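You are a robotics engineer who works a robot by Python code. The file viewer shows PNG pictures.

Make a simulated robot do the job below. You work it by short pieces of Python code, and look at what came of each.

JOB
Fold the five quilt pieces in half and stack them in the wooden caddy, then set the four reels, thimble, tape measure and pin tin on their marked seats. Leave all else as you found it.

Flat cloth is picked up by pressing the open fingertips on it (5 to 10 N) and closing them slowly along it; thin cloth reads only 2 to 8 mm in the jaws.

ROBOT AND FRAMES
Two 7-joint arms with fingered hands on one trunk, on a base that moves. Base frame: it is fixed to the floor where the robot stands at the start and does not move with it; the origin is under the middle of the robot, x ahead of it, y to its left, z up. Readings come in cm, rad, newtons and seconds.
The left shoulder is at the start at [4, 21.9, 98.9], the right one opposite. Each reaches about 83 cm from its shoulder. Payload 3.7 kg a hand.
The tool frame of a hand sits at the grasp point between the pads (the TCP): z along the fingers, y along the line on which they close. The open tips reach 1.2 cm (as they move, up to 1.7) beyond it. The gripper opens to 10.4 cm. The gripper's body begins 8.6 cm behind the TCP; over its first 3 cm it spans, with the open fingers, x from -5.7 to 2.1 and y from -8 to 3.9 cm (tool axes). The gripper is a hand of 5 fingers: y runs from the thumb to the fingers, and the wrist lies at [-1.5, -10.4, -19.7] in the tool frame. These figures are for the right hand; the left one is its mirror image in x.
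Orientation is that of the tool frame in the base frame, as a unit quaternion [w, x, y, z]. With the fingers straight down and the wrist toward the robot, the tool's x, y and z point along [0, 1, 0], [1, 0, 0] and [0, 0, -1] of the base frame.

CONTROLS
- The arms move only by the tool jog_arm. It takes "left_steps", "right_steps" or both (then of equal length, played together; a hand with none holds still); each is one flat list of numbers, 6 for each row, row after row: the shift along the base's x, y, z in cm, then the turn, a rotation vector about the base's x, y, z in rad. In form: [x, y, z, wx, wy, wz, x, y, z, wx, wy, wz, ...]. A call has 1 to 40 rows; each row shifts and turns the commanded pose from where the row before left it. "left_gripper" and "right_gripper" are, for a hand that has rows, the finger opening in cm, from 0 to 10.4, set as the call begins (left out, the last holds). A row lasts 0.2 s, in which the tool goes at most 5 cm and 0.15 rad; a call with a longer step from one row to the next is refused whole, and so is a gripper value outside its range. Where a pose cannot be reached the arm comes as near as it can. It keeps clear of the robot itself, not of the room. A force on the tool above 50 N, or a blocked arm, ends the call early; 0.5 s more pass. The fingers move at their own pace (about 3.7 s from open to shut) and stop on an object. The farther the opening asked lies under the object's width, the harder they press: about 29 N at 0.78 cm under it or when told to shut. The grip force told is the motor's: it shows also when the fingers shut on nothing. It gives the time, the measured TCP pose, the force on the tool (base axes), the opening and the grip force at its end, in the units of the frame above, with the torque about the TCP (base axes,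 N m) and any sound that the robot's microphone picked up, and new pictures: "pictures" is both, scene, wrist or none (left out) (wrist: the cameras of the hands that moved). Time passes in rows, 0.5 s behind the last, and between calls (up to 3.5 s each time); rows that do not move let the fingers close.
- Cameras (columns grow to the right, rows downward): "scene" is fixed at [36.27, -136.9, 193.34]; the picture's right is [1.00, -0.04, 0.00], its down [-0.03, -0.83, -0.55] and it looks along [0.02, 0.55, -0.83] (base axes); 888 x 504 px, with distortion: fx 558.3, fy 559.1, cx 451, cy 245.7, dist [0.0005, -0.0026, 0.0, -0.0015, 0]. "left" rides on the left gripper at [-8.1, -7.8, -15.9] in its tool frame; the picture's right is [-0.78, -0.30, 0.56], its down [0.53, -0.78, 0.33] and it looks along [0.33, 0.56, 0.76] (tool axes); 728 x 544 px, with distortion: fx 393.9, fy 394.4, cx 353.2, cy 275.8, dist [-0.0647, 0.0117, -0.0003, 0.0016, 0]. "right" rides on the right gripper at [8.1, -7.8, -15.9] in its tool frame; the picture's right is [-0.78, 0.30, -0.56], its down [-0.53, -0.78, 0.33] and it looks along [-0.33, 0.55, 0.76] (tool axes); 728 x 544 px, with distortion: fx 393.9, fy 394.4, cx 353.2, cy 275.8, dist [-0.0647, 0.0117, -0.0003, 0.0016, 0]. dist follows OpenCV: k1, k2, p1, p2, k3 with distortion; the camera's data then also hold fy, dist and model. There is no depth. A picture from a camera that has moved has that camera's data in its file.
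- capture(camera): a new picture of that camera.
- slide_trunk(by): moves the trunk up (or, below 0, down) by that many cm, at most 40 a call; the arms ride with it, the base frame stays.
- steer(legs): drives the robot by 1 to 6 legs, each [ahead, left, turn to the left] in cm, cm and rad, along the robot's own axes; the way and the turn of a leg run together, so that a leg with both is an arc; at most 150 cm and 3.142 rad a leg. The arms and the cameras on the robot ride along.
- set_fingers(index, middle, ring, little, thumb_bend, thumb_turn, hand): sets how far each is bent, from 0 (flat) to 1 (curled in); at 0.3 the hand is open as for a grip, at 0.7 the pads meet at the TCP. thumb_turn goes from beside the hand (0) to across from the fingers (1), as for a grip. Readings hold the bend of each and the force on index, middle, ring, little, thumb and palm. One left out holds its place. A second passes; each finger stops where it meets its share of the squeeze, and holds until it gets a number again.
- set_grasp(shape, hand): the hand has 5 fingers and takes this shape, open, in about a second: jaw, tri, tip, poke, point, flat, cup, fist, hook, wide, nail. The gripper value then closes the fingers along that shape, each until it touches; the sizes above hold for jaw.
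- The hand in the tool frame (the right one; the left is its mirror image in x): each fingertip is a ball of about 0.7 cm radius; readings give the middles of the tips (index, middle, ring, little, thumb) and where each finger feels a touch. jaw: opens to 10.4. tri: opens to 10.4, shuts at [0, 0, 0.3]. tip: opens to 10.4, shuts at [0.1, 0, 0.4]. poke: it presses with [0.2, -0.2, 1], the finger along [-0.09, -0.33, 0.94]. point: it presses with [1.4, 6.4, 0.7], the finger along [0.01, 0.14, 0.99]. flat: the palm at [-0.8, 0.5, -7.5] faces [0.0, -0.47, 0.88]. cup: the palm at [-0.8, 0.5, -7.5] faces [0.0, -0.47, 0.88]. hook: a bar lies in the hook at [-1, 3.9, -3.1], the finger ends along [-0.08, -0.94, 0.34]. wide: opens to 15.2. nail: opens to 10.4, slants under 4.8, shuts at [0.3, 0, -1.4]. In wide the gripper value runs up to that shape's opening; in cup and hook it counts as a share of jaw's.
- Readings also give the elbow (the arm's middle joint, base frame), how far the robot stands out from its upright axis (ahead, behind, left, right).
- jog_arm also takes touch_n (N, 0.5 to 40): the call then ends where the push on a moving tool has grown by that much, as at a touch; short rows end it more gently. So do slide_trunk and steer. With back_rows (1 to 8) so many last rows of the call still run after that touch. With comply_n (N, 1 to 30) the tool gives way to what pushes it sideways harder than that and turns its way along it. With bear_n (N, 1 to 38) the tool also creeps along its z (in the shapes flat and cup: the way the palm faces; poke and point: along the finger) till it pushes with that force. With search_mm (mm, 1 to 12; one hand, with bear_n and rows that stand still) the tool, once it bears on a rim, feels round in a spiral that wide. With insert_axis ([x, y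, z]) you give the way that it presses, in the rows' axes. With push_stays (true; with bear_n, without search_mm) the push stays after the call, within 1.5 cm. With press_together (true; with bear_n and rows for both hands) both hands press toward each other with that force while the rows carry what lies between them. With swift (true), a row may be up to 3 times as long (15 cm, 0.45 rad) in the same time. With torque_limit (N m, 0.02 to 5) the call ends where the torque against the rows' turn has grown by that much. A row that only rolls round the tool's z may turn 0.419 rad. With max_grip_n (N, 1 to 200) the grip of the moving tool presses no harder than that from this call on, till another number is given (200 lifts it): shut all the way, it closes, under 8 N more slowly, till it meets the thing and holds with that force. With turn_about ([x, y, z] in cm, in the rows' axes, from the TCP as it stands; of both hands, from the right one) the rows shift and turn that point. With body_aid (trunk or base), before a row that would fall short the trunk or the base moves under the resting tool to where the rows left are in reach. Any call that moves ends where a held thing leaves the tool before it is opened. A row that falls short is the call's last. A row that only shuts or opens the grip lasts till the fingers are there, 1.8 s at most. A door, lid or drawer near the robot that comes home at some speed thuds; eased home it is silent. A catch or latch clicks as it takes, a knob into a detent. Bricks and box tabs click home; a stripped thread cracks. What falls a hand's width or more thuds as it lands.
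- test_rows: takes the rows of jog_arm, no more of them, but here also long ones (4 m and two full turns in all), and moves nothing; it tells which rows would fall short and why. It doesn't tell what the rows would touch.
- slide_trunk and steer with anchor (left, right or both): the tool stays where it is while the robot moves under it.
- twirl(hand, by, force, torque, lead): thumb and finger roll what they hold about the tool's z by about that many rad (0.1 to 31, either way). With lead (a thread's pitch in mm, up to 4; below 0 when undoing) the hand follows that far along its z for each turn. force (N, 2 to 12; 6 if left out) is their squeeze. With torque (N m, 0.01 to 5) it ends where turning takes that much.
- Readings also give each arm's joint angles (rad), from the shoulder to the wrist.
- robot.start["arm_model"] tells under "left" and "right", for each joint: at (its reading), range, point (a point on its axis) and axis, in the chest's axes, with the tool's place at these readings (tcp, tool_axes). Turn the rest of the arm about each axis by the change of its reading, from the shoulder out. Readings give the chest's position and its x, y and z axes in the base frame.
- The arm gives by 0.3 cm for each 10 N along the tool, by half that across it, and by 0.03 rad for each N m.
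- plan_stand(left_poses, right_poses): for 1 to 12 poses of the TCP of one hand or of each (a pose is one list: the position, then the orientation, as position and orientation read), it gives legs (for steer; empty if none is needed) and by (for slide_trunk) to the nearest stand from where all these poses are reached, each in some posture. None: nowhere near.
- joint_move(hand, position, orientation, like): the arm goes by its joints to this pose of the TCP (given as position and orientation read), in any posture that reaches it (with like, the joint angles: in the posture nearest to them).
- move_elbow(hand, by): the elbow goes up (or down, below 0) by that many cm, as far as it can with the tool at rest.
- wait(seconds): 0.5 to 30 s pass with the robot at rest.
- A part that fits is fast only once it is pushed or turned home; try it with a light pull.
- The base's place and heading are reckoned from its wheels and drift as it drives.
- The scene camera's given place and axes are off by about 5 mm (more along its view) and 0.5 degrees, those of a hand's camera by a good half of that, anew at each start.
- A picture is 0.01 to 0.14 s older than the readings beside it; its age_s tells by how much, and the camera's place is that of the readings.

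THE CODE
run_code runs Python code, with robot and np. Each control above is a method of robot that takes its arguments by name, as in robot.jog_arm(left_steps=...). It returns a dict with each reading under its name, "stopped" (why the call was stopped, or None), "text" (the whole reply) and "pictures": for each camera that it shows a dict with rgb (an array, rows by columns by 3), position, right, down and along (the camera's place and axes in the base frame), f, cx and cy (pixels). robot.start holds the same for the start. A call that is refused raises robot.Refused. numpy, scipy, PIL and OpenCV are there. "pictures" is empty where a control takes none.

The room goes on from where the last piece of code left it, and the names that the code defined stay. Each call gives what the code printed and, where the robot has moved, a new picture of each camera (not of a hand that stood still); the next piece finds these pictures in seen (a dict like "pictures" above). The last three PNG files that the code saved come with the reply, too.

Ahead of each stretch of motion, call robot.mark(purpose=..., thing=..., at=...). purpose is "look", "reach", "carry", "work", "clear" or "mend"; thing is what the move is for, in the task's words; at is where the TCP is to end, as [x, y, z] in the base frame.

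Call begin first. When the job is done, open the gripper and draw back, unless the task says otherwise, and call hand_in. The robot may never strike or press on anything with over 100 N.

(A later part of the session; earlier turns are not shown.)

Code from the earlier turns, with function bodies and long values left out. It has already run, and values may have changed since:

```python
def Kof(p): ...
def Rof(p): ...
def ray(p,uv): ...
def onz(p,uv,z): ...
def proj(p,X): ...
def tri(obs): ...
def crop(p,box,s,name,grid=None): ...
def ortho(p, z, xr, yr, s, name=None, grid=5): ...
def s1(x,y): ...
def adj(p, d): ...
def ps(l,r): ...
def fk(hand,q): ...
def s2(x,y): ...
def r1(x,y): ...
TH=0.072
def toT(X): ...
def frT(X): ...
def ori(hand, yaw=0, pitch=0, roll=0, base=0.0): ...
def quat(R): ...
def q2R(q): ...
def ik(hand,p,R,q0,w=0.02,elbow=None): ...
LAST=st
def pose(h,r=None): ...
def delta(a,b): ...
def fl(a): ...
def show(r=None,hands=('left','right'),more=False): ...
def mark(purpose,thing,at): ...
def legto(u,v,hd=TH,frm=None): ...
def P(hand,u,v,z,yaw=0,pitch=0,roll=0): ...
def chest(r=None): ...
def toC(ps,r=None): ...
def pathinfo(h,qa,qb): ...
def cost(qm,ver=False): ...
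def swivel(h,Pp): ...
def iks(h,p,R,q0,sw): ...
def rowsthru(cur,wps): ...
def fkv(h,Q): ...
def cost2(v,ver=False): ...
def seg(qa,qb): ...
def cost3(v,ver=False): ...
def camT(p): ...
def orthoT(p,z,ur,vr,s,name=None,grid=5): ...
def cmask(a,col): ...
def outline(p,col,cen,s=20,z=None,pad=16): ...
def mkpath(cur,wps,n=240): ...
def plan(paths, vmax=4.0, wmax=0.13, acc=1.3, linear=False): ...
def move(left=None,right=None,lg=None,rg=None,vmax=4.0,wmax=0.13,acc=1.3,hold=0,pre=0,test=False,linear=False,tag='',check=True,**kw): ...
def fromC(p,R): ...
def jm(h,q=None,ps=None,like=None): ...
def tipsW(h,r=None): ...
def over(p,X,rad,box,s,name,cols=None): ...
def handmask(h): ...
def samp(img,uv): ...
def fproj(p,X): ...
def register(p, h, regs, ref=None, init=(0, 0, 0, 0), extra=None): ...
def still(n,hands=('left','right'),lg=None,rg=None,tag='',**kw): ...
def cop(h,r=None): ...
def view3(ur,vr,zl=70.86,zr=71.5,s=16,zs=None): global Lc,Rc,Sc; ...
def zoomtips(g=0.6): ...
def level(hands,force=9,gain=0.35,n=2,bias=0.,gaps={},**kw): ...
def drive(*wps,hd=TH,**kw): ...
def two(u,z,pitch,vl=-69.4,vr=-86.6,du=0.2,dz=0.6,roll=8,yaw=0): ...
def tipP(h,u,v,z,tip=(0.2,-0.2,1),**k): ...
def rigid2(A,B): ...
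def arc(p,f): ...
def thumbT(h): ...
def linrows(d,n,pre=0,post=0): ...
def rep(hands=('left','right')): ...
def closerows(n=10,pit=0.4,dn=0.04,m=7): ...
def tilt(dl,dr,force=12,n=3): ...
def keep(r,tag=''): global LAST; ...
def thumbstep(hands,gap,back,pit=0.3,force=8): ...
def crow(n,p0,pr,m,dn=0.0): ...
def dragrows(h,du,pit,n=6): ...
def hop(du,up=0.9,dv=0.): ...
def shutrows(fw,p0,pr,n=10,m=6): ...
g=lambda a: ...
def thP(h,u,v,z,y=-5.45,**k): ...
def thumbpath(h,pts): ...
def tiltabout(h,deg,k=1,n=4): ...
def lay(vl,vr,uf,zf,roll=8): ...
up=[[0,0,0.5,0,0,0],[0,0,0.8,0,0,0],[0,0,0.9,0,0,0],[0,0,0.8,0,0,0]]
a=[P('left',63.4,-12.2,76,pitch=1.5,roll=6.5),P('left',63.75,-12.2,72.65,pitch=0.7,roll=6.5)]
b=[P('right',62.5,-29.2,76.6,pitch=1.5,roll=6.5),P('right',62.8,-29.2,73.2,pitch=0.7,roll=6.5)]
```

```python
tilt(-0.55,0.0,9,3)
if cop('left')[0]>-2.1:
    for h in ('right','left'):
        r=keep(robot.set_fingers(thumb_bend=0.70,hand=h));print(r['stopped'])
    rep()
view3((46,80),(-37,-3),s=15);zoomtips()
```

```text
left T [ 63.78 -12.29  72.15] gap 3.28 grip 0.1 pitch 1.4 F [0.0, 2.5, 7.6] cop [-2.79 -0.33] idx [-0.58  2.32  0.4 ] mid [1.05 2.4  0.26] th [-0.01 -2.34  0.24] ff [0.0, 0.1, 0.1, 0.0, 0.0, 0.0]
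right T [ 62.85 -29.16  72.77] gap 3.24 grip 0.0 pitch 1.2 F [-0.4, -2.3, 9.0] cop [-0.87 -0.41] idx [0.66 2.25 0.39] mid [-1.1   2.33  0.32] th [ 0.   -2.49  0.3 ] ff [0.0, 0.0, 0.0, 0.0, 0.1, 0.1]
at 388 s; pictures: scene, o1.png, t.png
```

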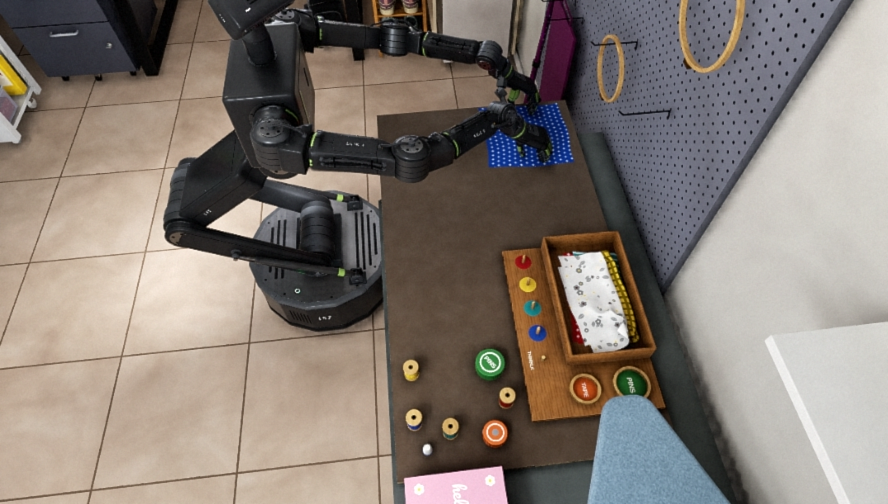

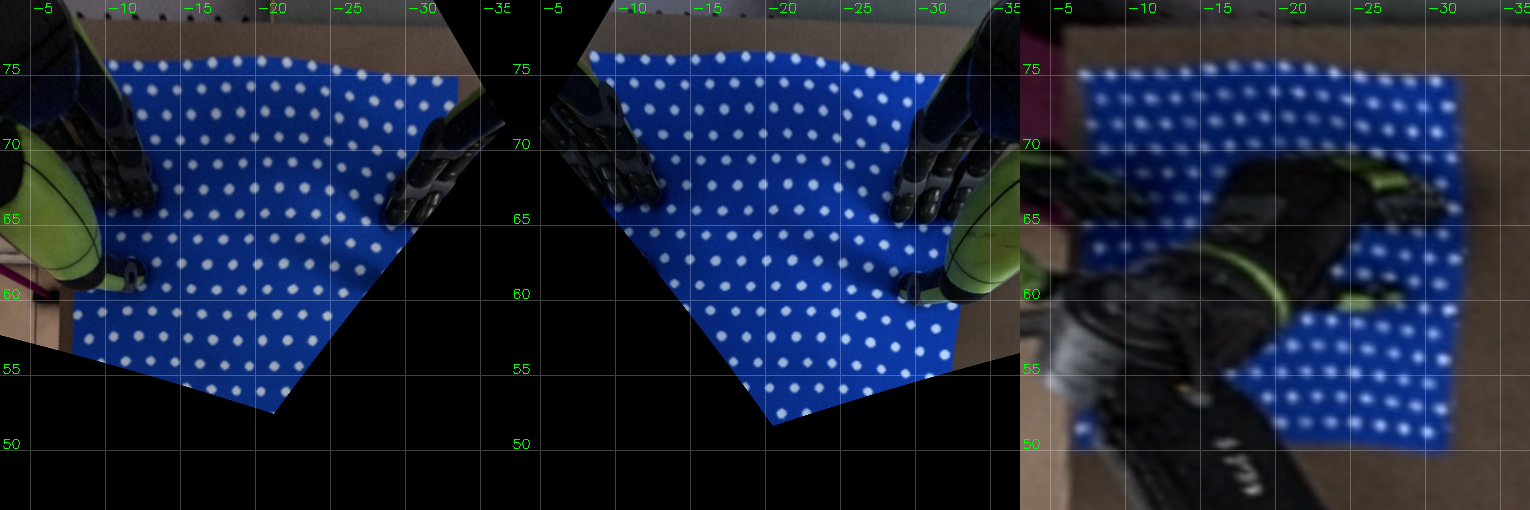

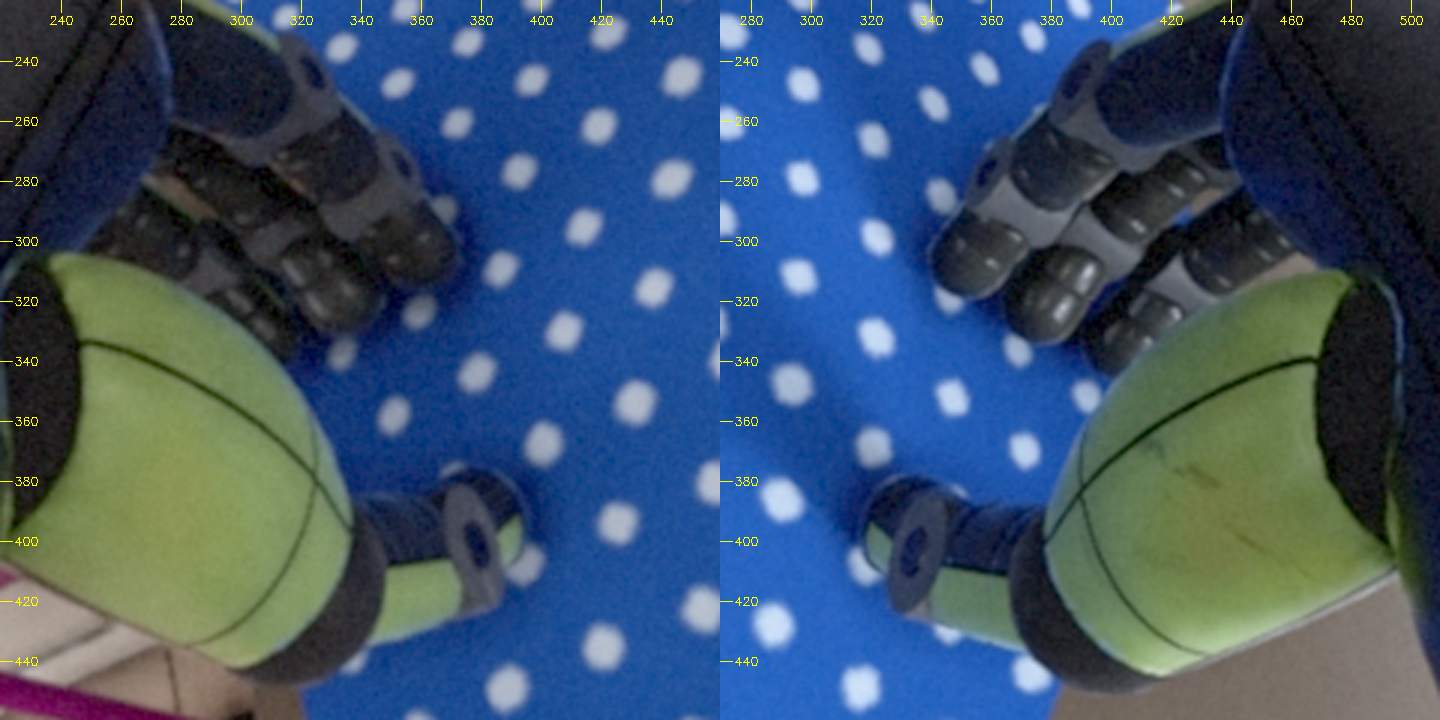

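```python
tilt(-0.5,0.1,9,3)
print(LAST['left_torque'],LAST['right_torque'])
if cop('left')[0]>-2.3:
    for h in ('right','left'):
        r=keep(robot.set_fingers(thumb_bend=0.70,hand=h));print(r['stopped'])
    rep()
view3((46,80),(-37,-3),s=15);zoomtips()
```

```text
left T [ 63.82 -12.23  72.15] gap 3.2 grip 0.2 pitch 0.9 F [0.2, 2.8, 8.7] cop [-2.83 -0.53] idx [-0.58  2.32  0.4 ] mid [1.05 2.4  0.26] th [-0.01 -2.34  0.24] ff [0.0, 0.1, 0.1, 0.0, 0.0, 0.0]
right T [ 62.84 -29.1   72.78] gap 3.24 grip 0.0 pitch 1.3 F [-0.4, -1.1, 8.7] cop [-0.58 -0.84] idx [0.66 2.25 0.39] mid [-1.1   2.33  0.32] th [ 0.   -2.49  0.3 ] ff [0.0, 0.0, 0.1, 0.1, 0.0, 0.0]
[-0.03, 0.24, -0.08] [-0.09, 0.05, 0.01]
at 389 s; pictures: scene, o1.png, t.png
```

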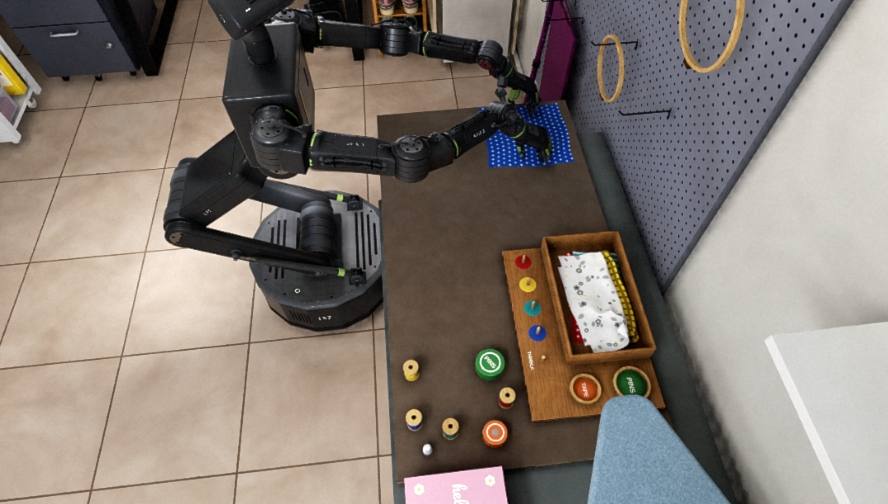

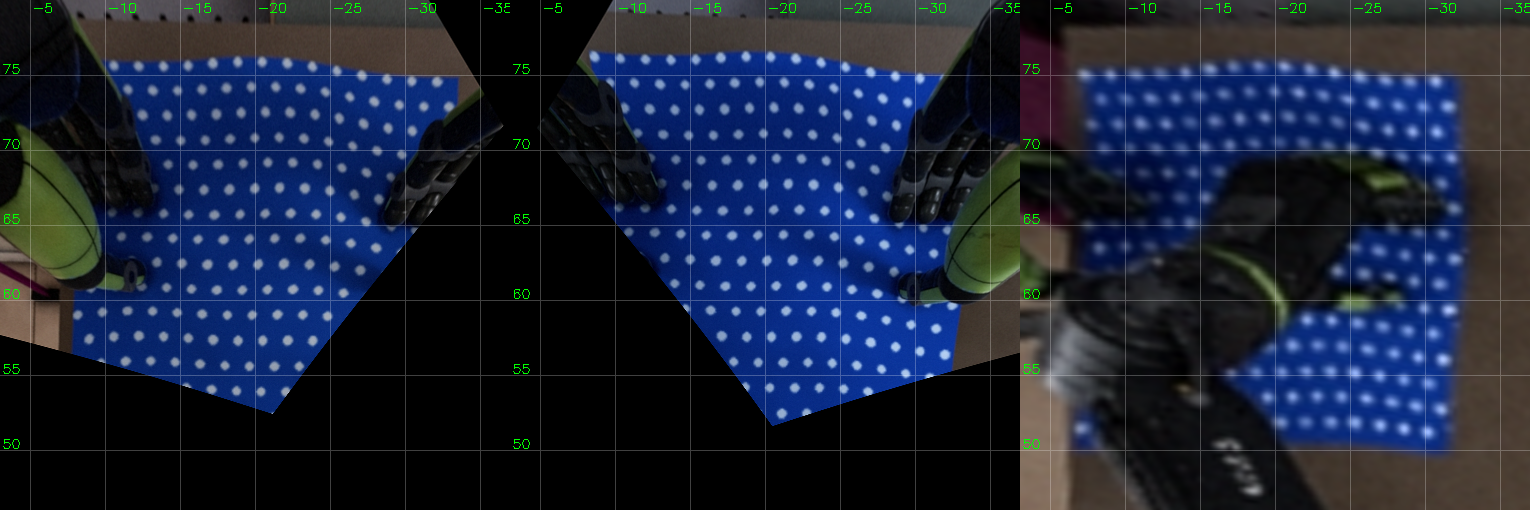

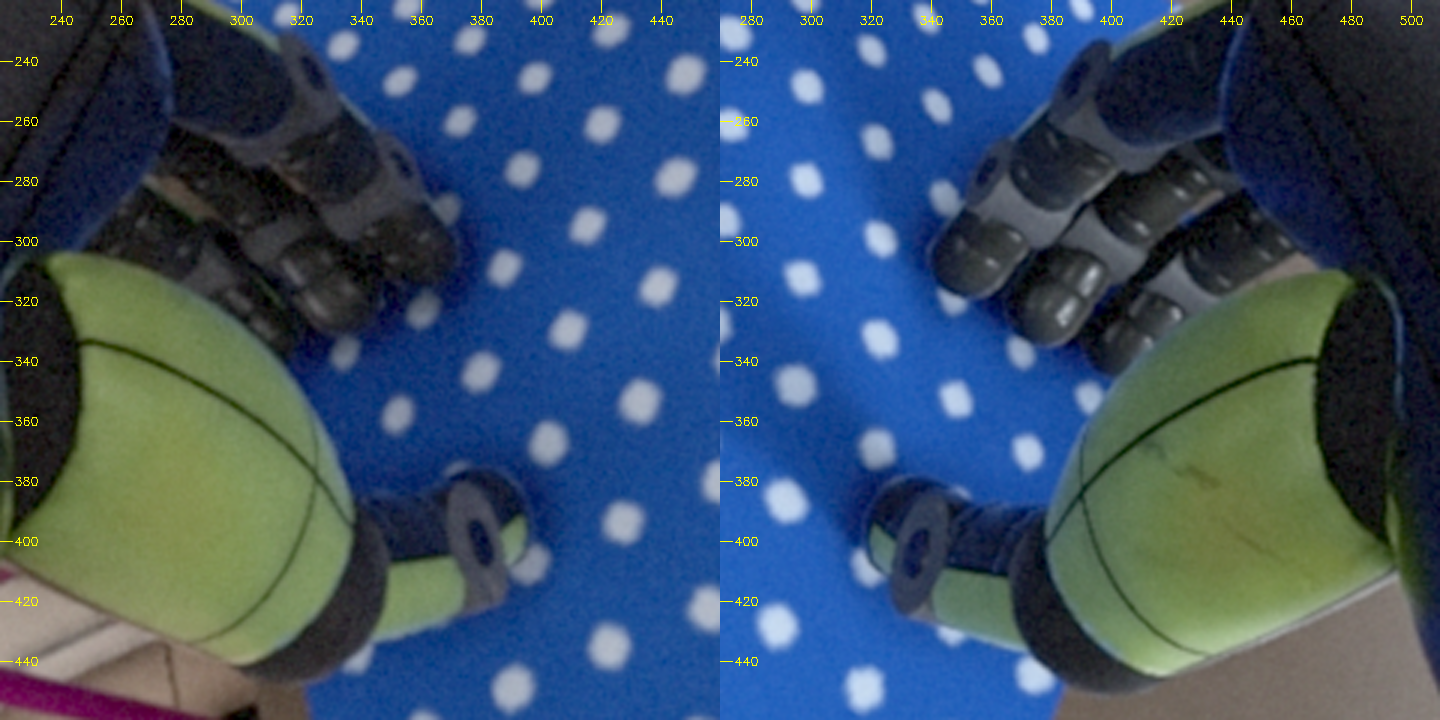

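```python
tilt(-0.9,0.3,9,3)
print(LAST['left_torque'],LAST['right_torque'])
if cop('left')[0]>-2.3:
    for h in ('right','left'):
        r=keep(robot.set_fingers(thumb_bend=0.70,hand=h));print(r['stopped'])
    rep()
view3((46,80),(-37,-3),s=15);zoomtips()
```

```text
left T [ 63.85 -12.25  72.11] gap 3.35 grip 0.1 pitch 0.6 F [1.2, 3.3, 7.9] cop [-0.47 -0.47] idx [-0.58  2.32  0.4 ] mid [1.14 2.33 0.34] th [ 0.   -2.6   0.18] ff [0.0, 0.7, 0.1, 0.1, 0.0, 0.0]
right T [ 62.85 -29.16  72.77] gap 3.28 grip 0.1 pitch 1.5 F [-0.4, -2.0, 8.3] cop [-0.85 -0.86] idx [0.66 2.25 0.39] mid [-1.1   2.33  0.32] th [ 0.   -2.49  0.3 ] ff [0.0, 0.0, 0.0, 0.0, 0.0, 0.1]
[0.0, 0.02, -0.04] [-0.1, 0.07, -0.02]
None
None
left T [ 63.85 -12.42  72.13] gap 1.72 grip 0.9 pitch 0.9 F [0.1, 1.2, 7.5] cop [1.59 0.09] idx [-0.58  2.32  0.4 ] mid [1.12 2.27 0.46] th [-0.05 -0.8   0.32] ff [0.1, 1.7, 0.0, 0.0, 0.0, 0.0]
right T [ 62.8  -29.13  72.85] gap 1.83 grip 0.1 pitch 1.6 F [-2.9, -1.2, 10.7] cop [-0.65 -0.57] idx [0.66 2.25 0.39] mid [-1.09  2.44  0.34] th [ 0.18 -1.02  0.36] ff [0.1, 0.0, 0.0, 0.0, 0.0, 0.0]
at 392 s; pictures: scene, right, left, o1.png, t.png
```

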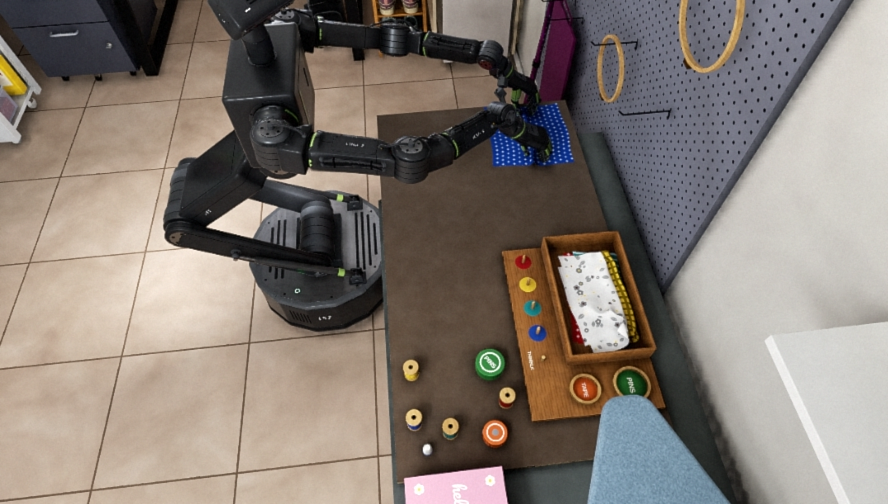

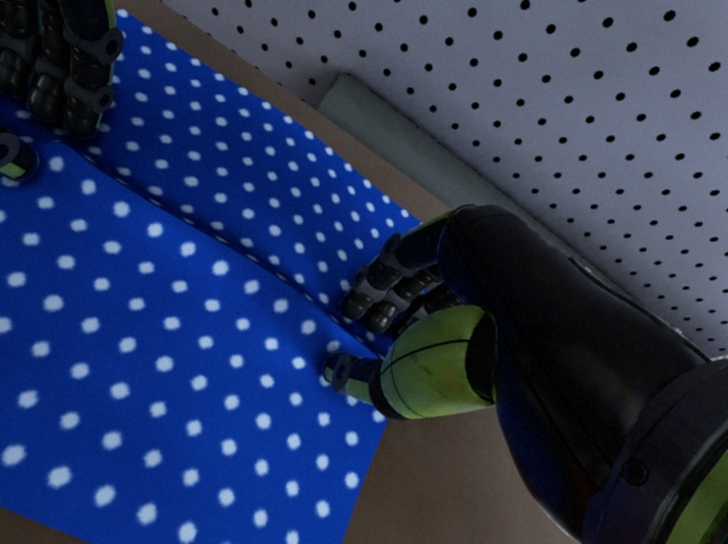

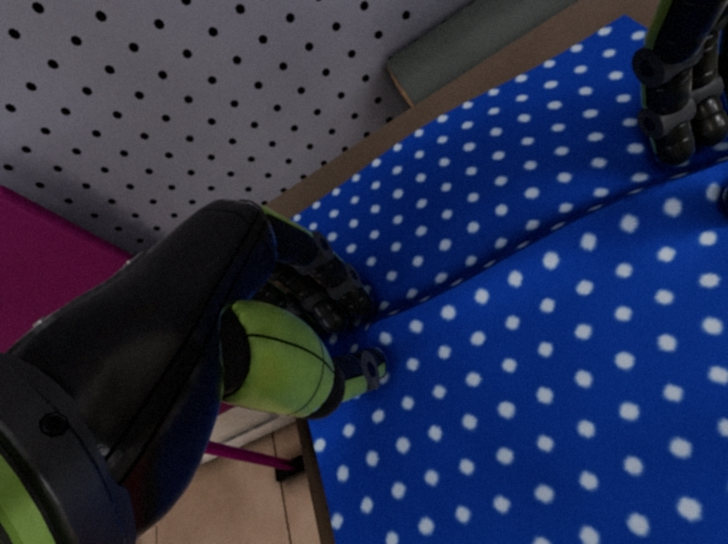

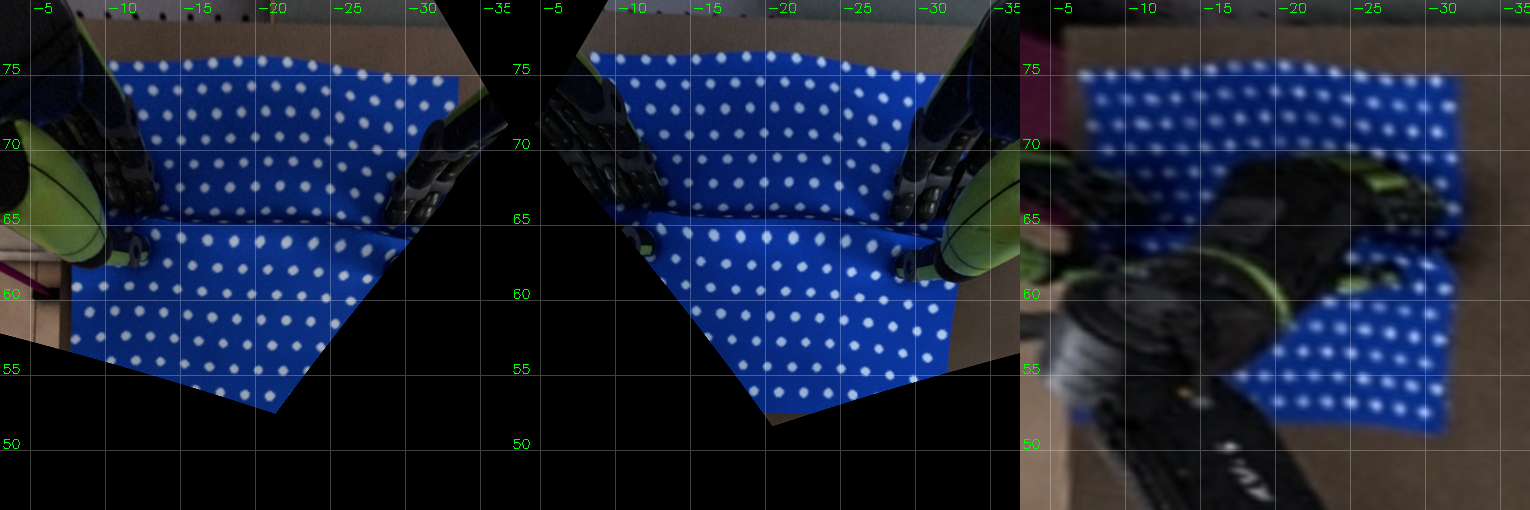

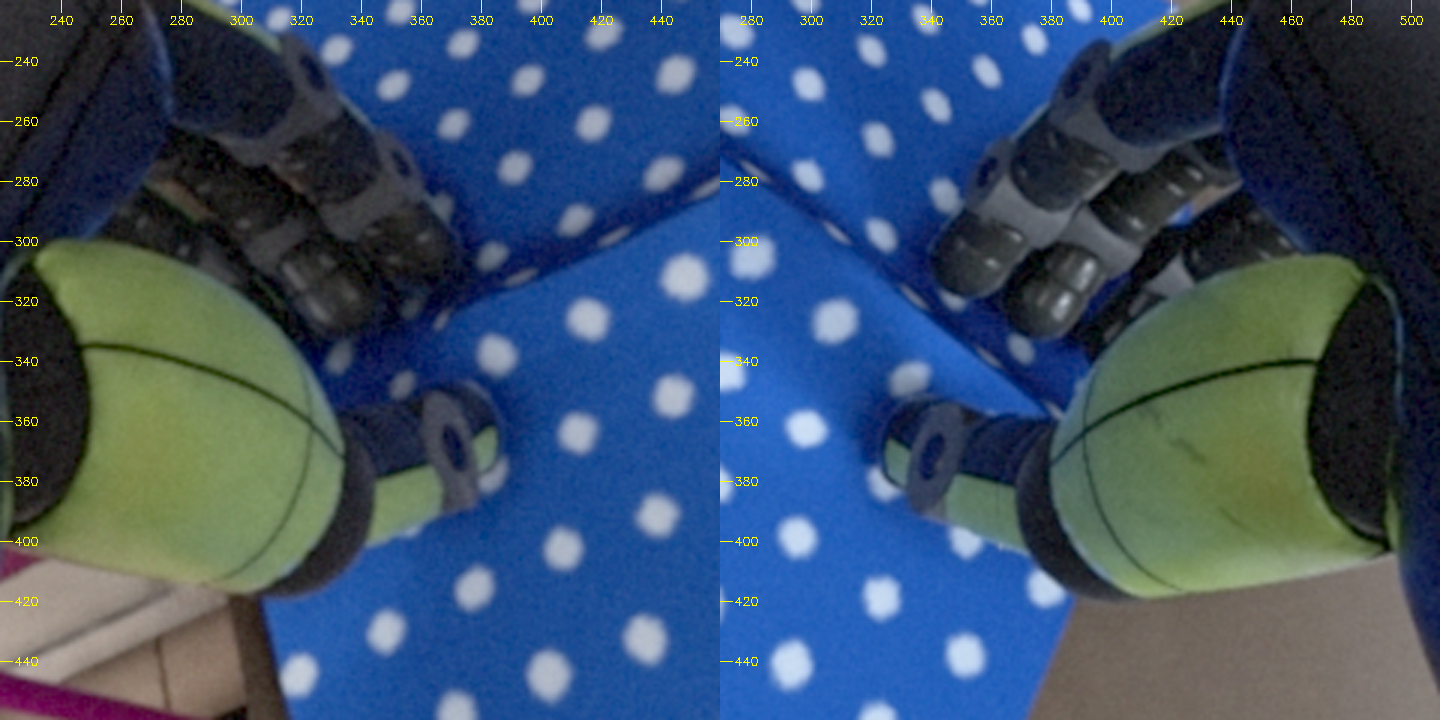

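```python
r=keep(robot.jog_arm(left_steps=tiltabout('left',2.2),right_steps=tiltabout('right',0.8),bear_n=8));print(r['stopped']);rep()
view3((46,80),(-37,-3),s=15);zoomtips()
```

```text
None
left T [ 63.75 -12.41  72.14] gap 1.68 grip 0.8 pitch 2.5 F [-2.3, 1.0, 9.1] cop [ 0.26 -0.59] idx [-0.58  2.32  0.4 ] mid [1.12 2.27 0.46] th [-0.05 -0.8   0.32] ff [0.0, 0.7, 0.0, 0.0, 0.0, 0.1]
right T [ 62.75 -29.11  72.85] gap 1.79 grip 0.0 pitch 2.3 F [-1.1, -1.0, 7.5] cop [-1.33 -0.55] idx [0.66 2.25 0.39] mid [-1.12  2.56  0.47] th [ 0.18 -1.02  0.36] ff [0.0, 0.0, 0.0, 0.0, 0.1, 0.0]
at 393 s; pictures: scene, o1.png, t.png
```

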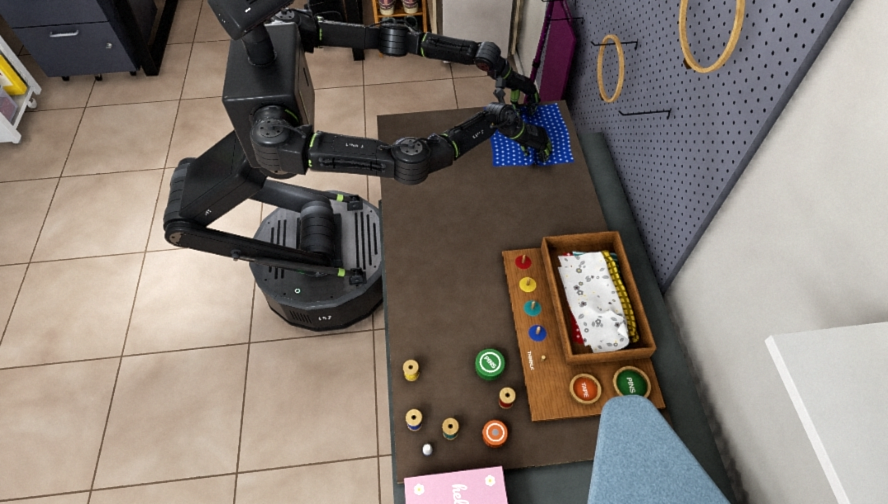

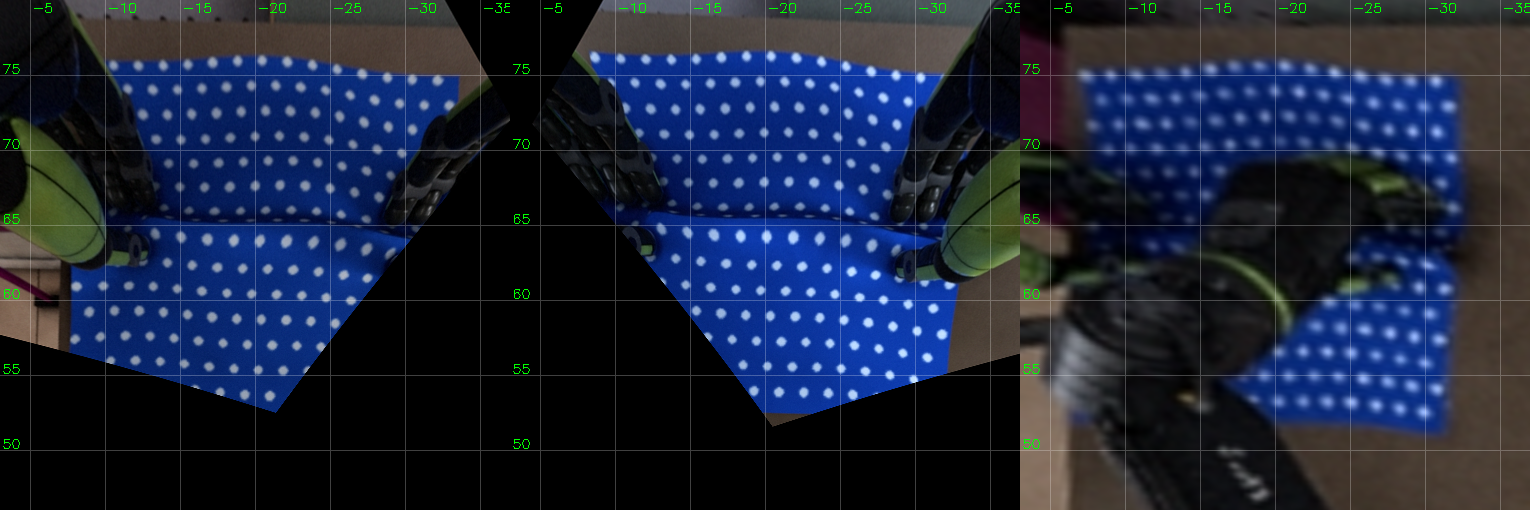

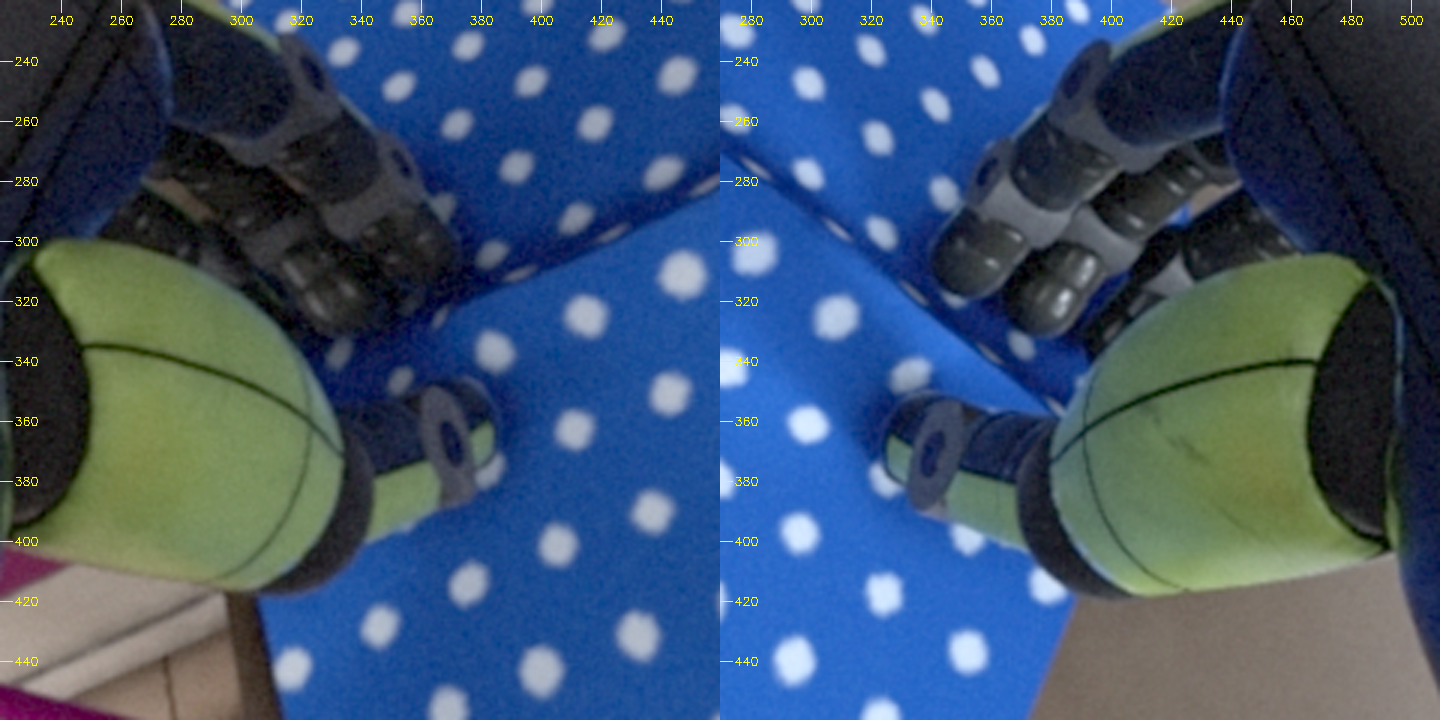

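```python
r=keep(robot.jog_arm(left_steps=shutrows(1.25,0.5,0,n=8,m=5), right_steps=shutrows(1.2,-0.3,0,n=8,m=5), left_gripper=0., right_gripper=0., max_grip_n=10, bear_n=8))
print(r['stopped']);rep()
view3((46,80),(-37,-3),s=15);zoomtips()
```

```text
None
left T [ 64.94 -12.38  72.22] gap 0.0 grip 9.9 pitch 2.7 F [-1.8, 0.7, 6.8] cop [-1.28 -1.65] idx [-0.66  0.31  0.37] mid [1.07 0.09 0.37] th [-0.12 -1.    0.46] ff [0.0, 0.0, 0.0, 0.0, 0.0, 0.0]
right T [ 63.98 -29.07  72.87] gap 0.0 grip 10.3 pitch 2.1 F [-2.2, -0.5, 7.5] cop [-1.21 -1.3 ] idx [0.65 0.42 0.49] mid [-1.06  0.27  0.38] th [-0.02 -1.06  0.3 ] ff [0.0, 0.0, 0.1, 0.0, 0.0, 0.0]
at 395 s; pictures: scene, right, left, o1.png, t.png
```

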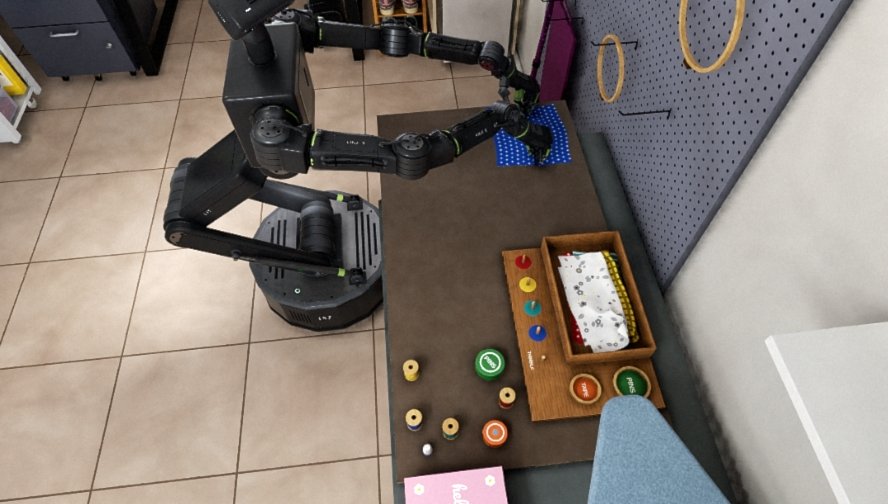

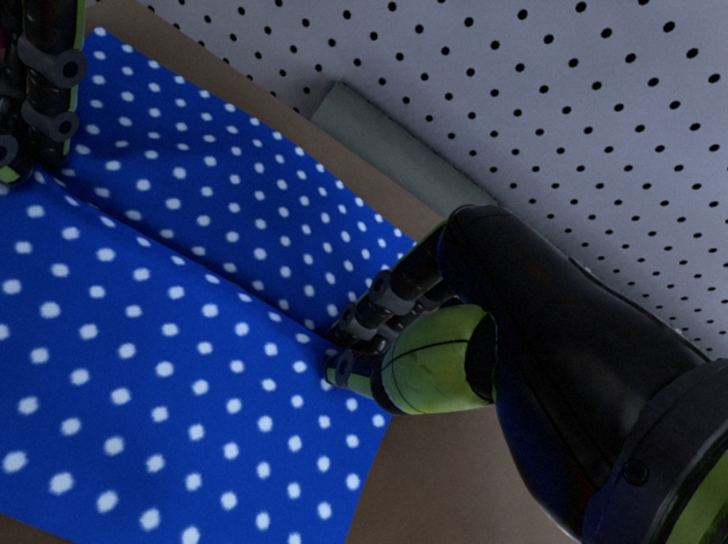

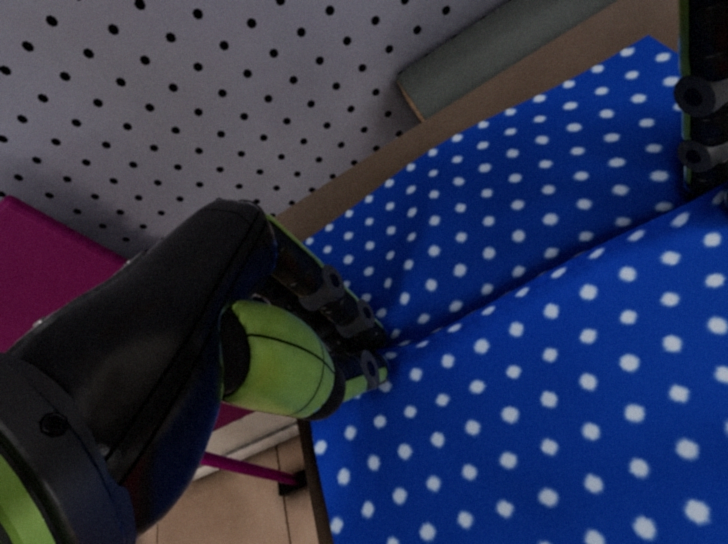

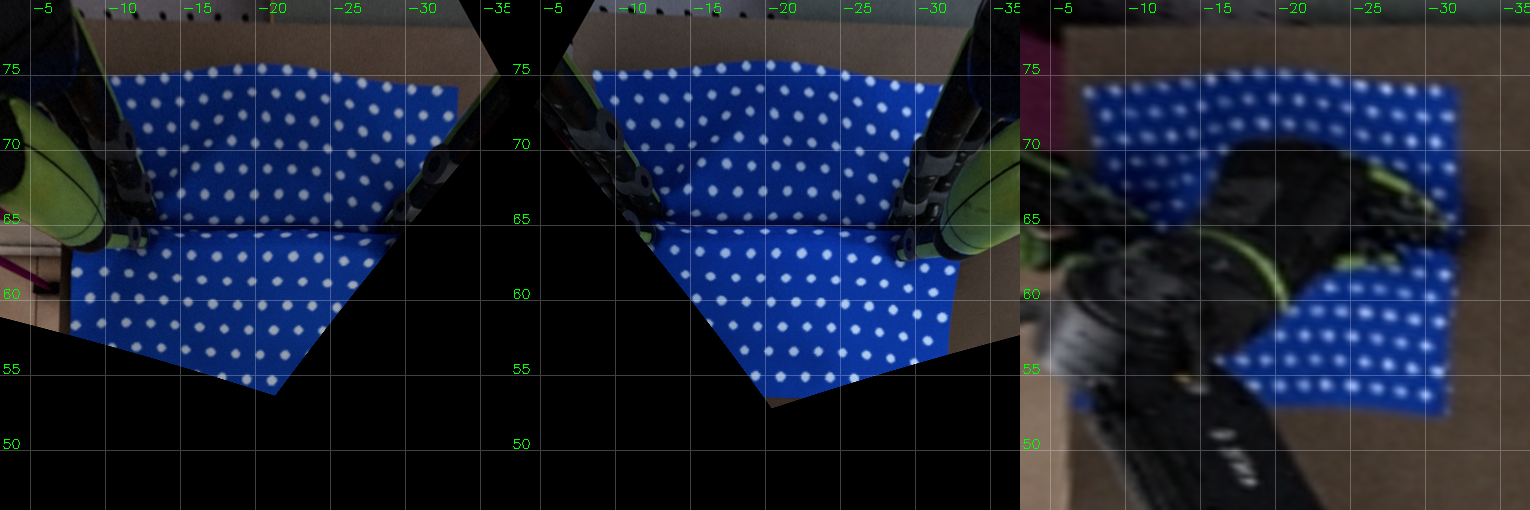

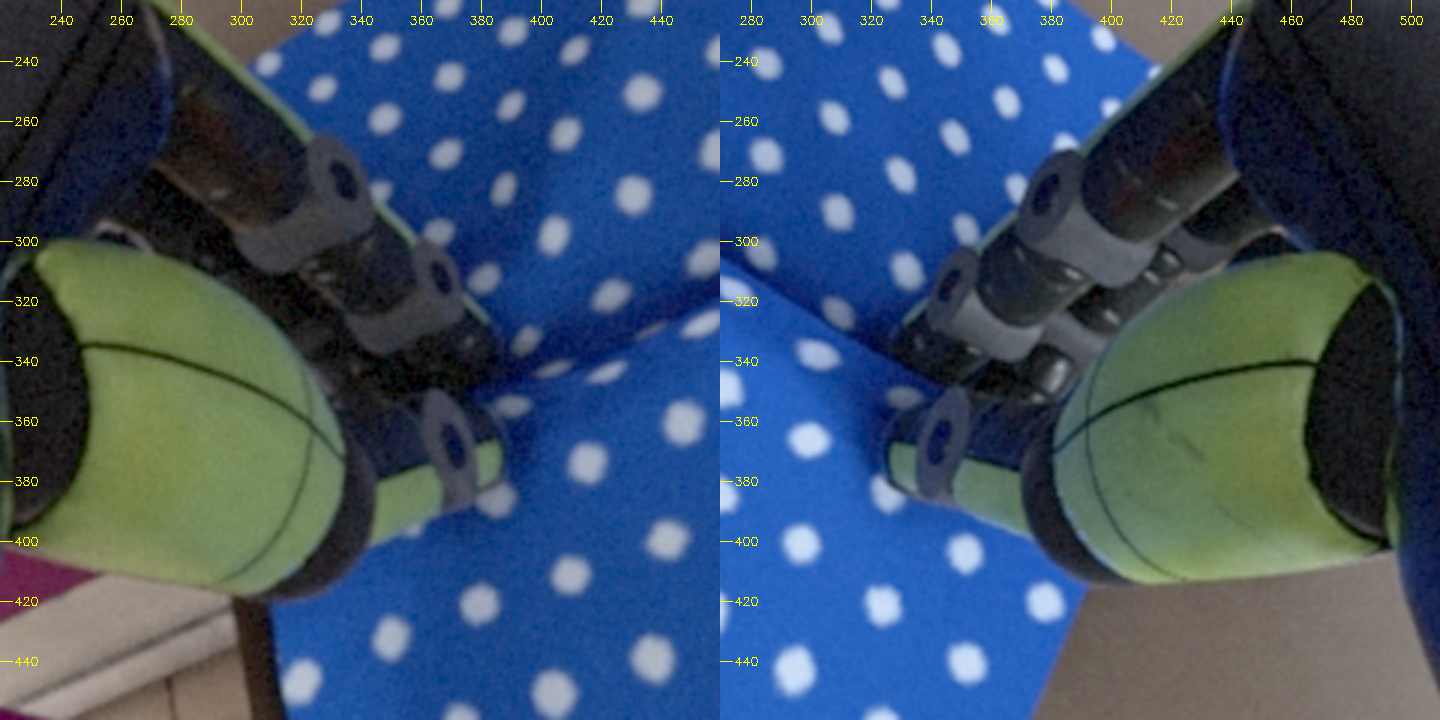

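```python
mark('carry','blue quilt piece',frT([61,-29.1,91.6]))
r=keep(robot.jog_arm(left_steps=fl(np.array(up)),right_steps=fl(np.array(up)),max_grip_n=12))
print(r['stopped']);rep()
view3((46,80),(-37,-3),s=15);zoomtips()
```

```text
None
left T [ 65.01 -12.35  74.75] gap 0.0 grip 11.9 pitch 2.7 F [0.2, 0.1, -0.1] cop - idx [-0.62  0.33  0.42] mid [1.02 0.1  0.28] th [-0.04 -1.09  0.42] ff [0.0, 0.0, 0.0, 0.1, 0.0, 0.1]
right T [ 64.02 -29.08  75.34] gap 0.0 grip 12.2 pitch 1.9 F [0.8, 0.3, -0.2] cop - idx [0.72 0.5  0.4 ] mid [-1.12  0.31  0.44] th [ 0.1  -0.91  0.34] ff [0.0, 0.0, 0.0, 0.0, 0.1, 0.0]
at 397 s; pictures: scene, right, left, o1.png, t.png
```

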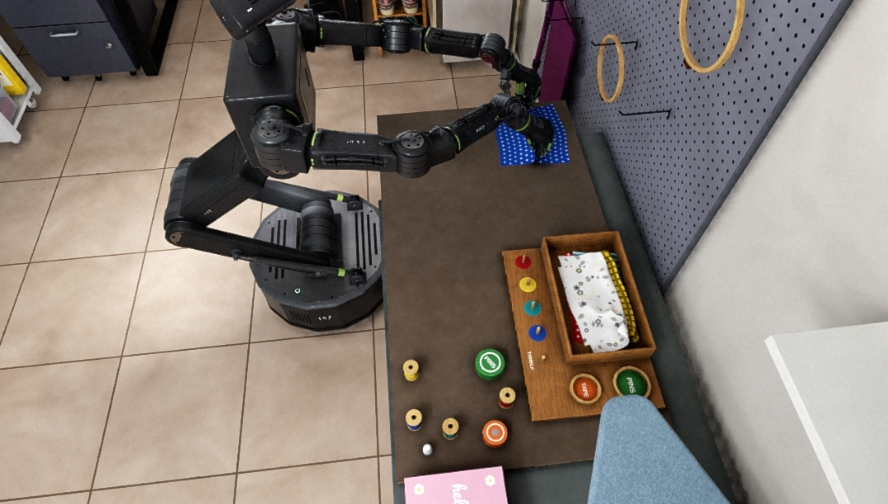

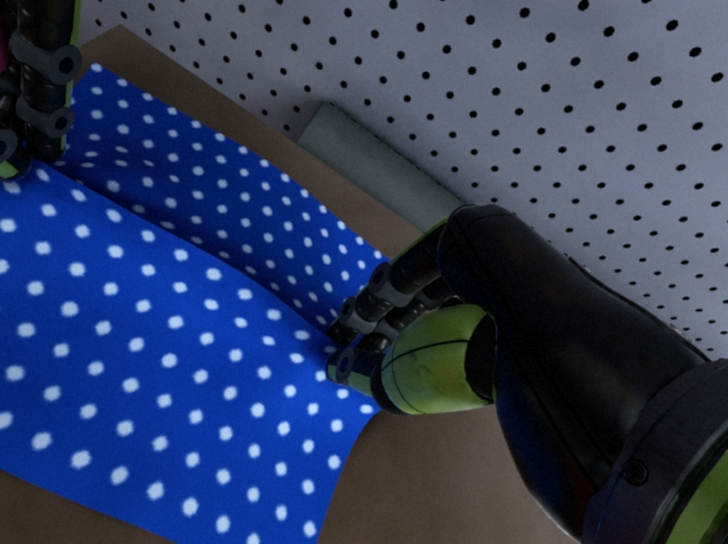

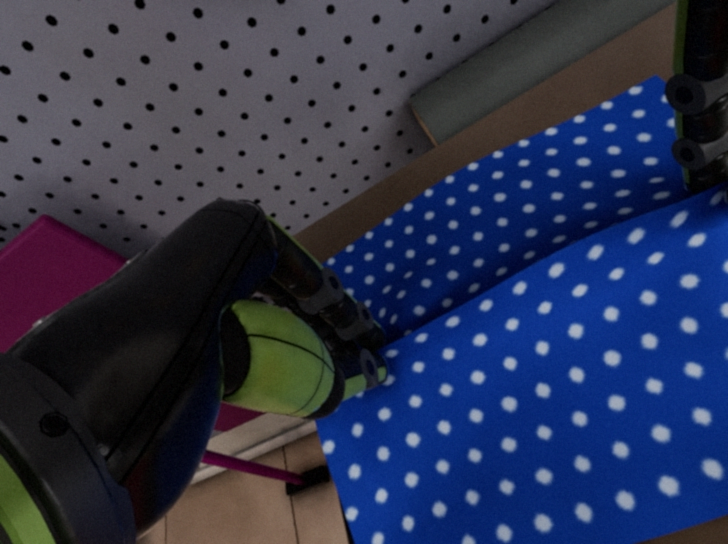

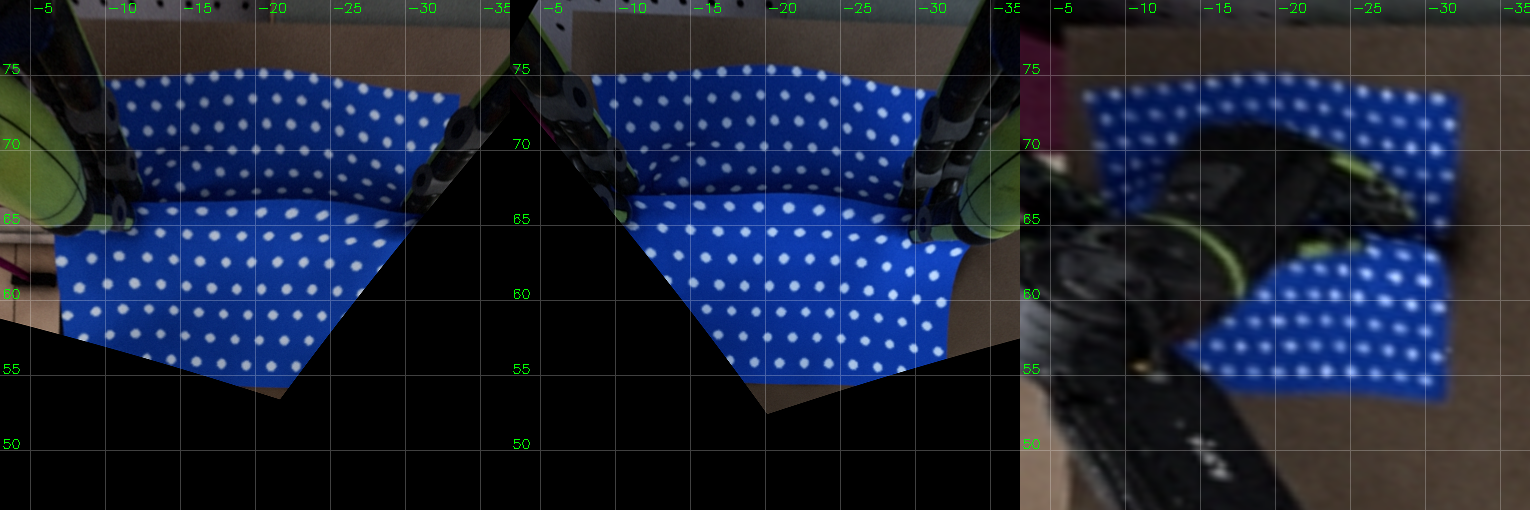

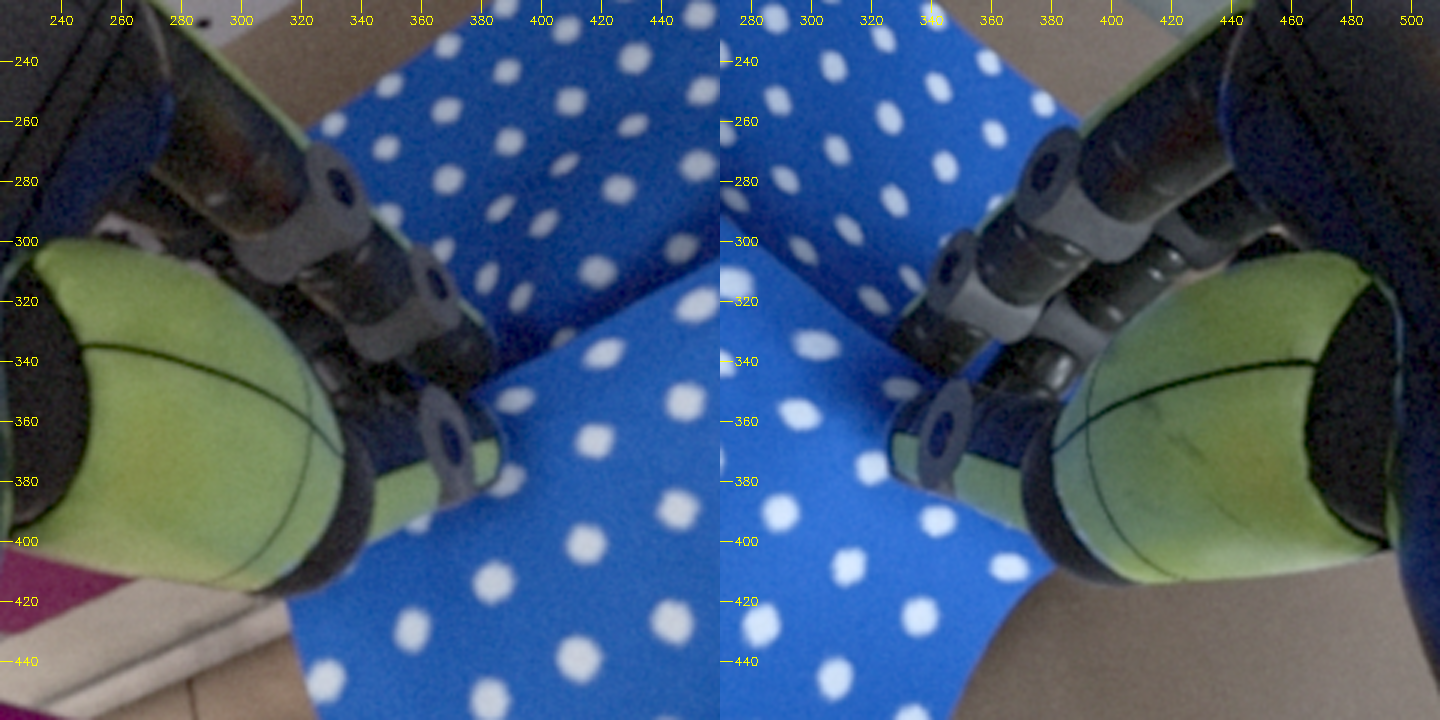

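```python
a=[P('left',64.5,-12.3,81,pitch=5,roll=7),P('left',60.6,-12.2,91.3,pitch=12,roll=8)]
b=[P('right',63.7,-29.1,81.6,pitch=5,roll=7),P('right',60.4,-29.15,91.9,pitch=12,roll=8)]
r=move(left=a,right=b,vmax=1.7,acc=0.4);rep()
Lc=robot.capture(camera='left')['pictures']['left'];Rc=robot.capture(camera='right')['pictures']['right'];Sc=robot.capture(camera='scene')['pictures']['scene']
crop(Sc['rgb'],(460,40,620,200),6,'c.png',20);
```

```text
left T [ 60.52 -12.18  91.27] gap 0.0 grip 11.7 pitch 11.7 F [0.4, -1.0, 0.0] cop - idx [-0.62  0.33  0.42] mid [1.02 0.1  0.28] th [-0.04 -1.09  0.42] ff [0.1, 0.1, 0.0, 0.0, 0.1, 0.0]
right T [ 60.35 -29.16  91.9 ] gap 0.0 grip 11.9 pitch 11.6 F [0.3, 1.7, 0.0] cop - idx [0.67 0.41 0.51] mid [-1.12  0.38  0.43] th [ 0.09 -0.96  0.4 ] ff [0.1, 0.0, 0.1, 0.0, 0.0, 0.0]
at 400 s; pictures: scene, right, left, c.png
```

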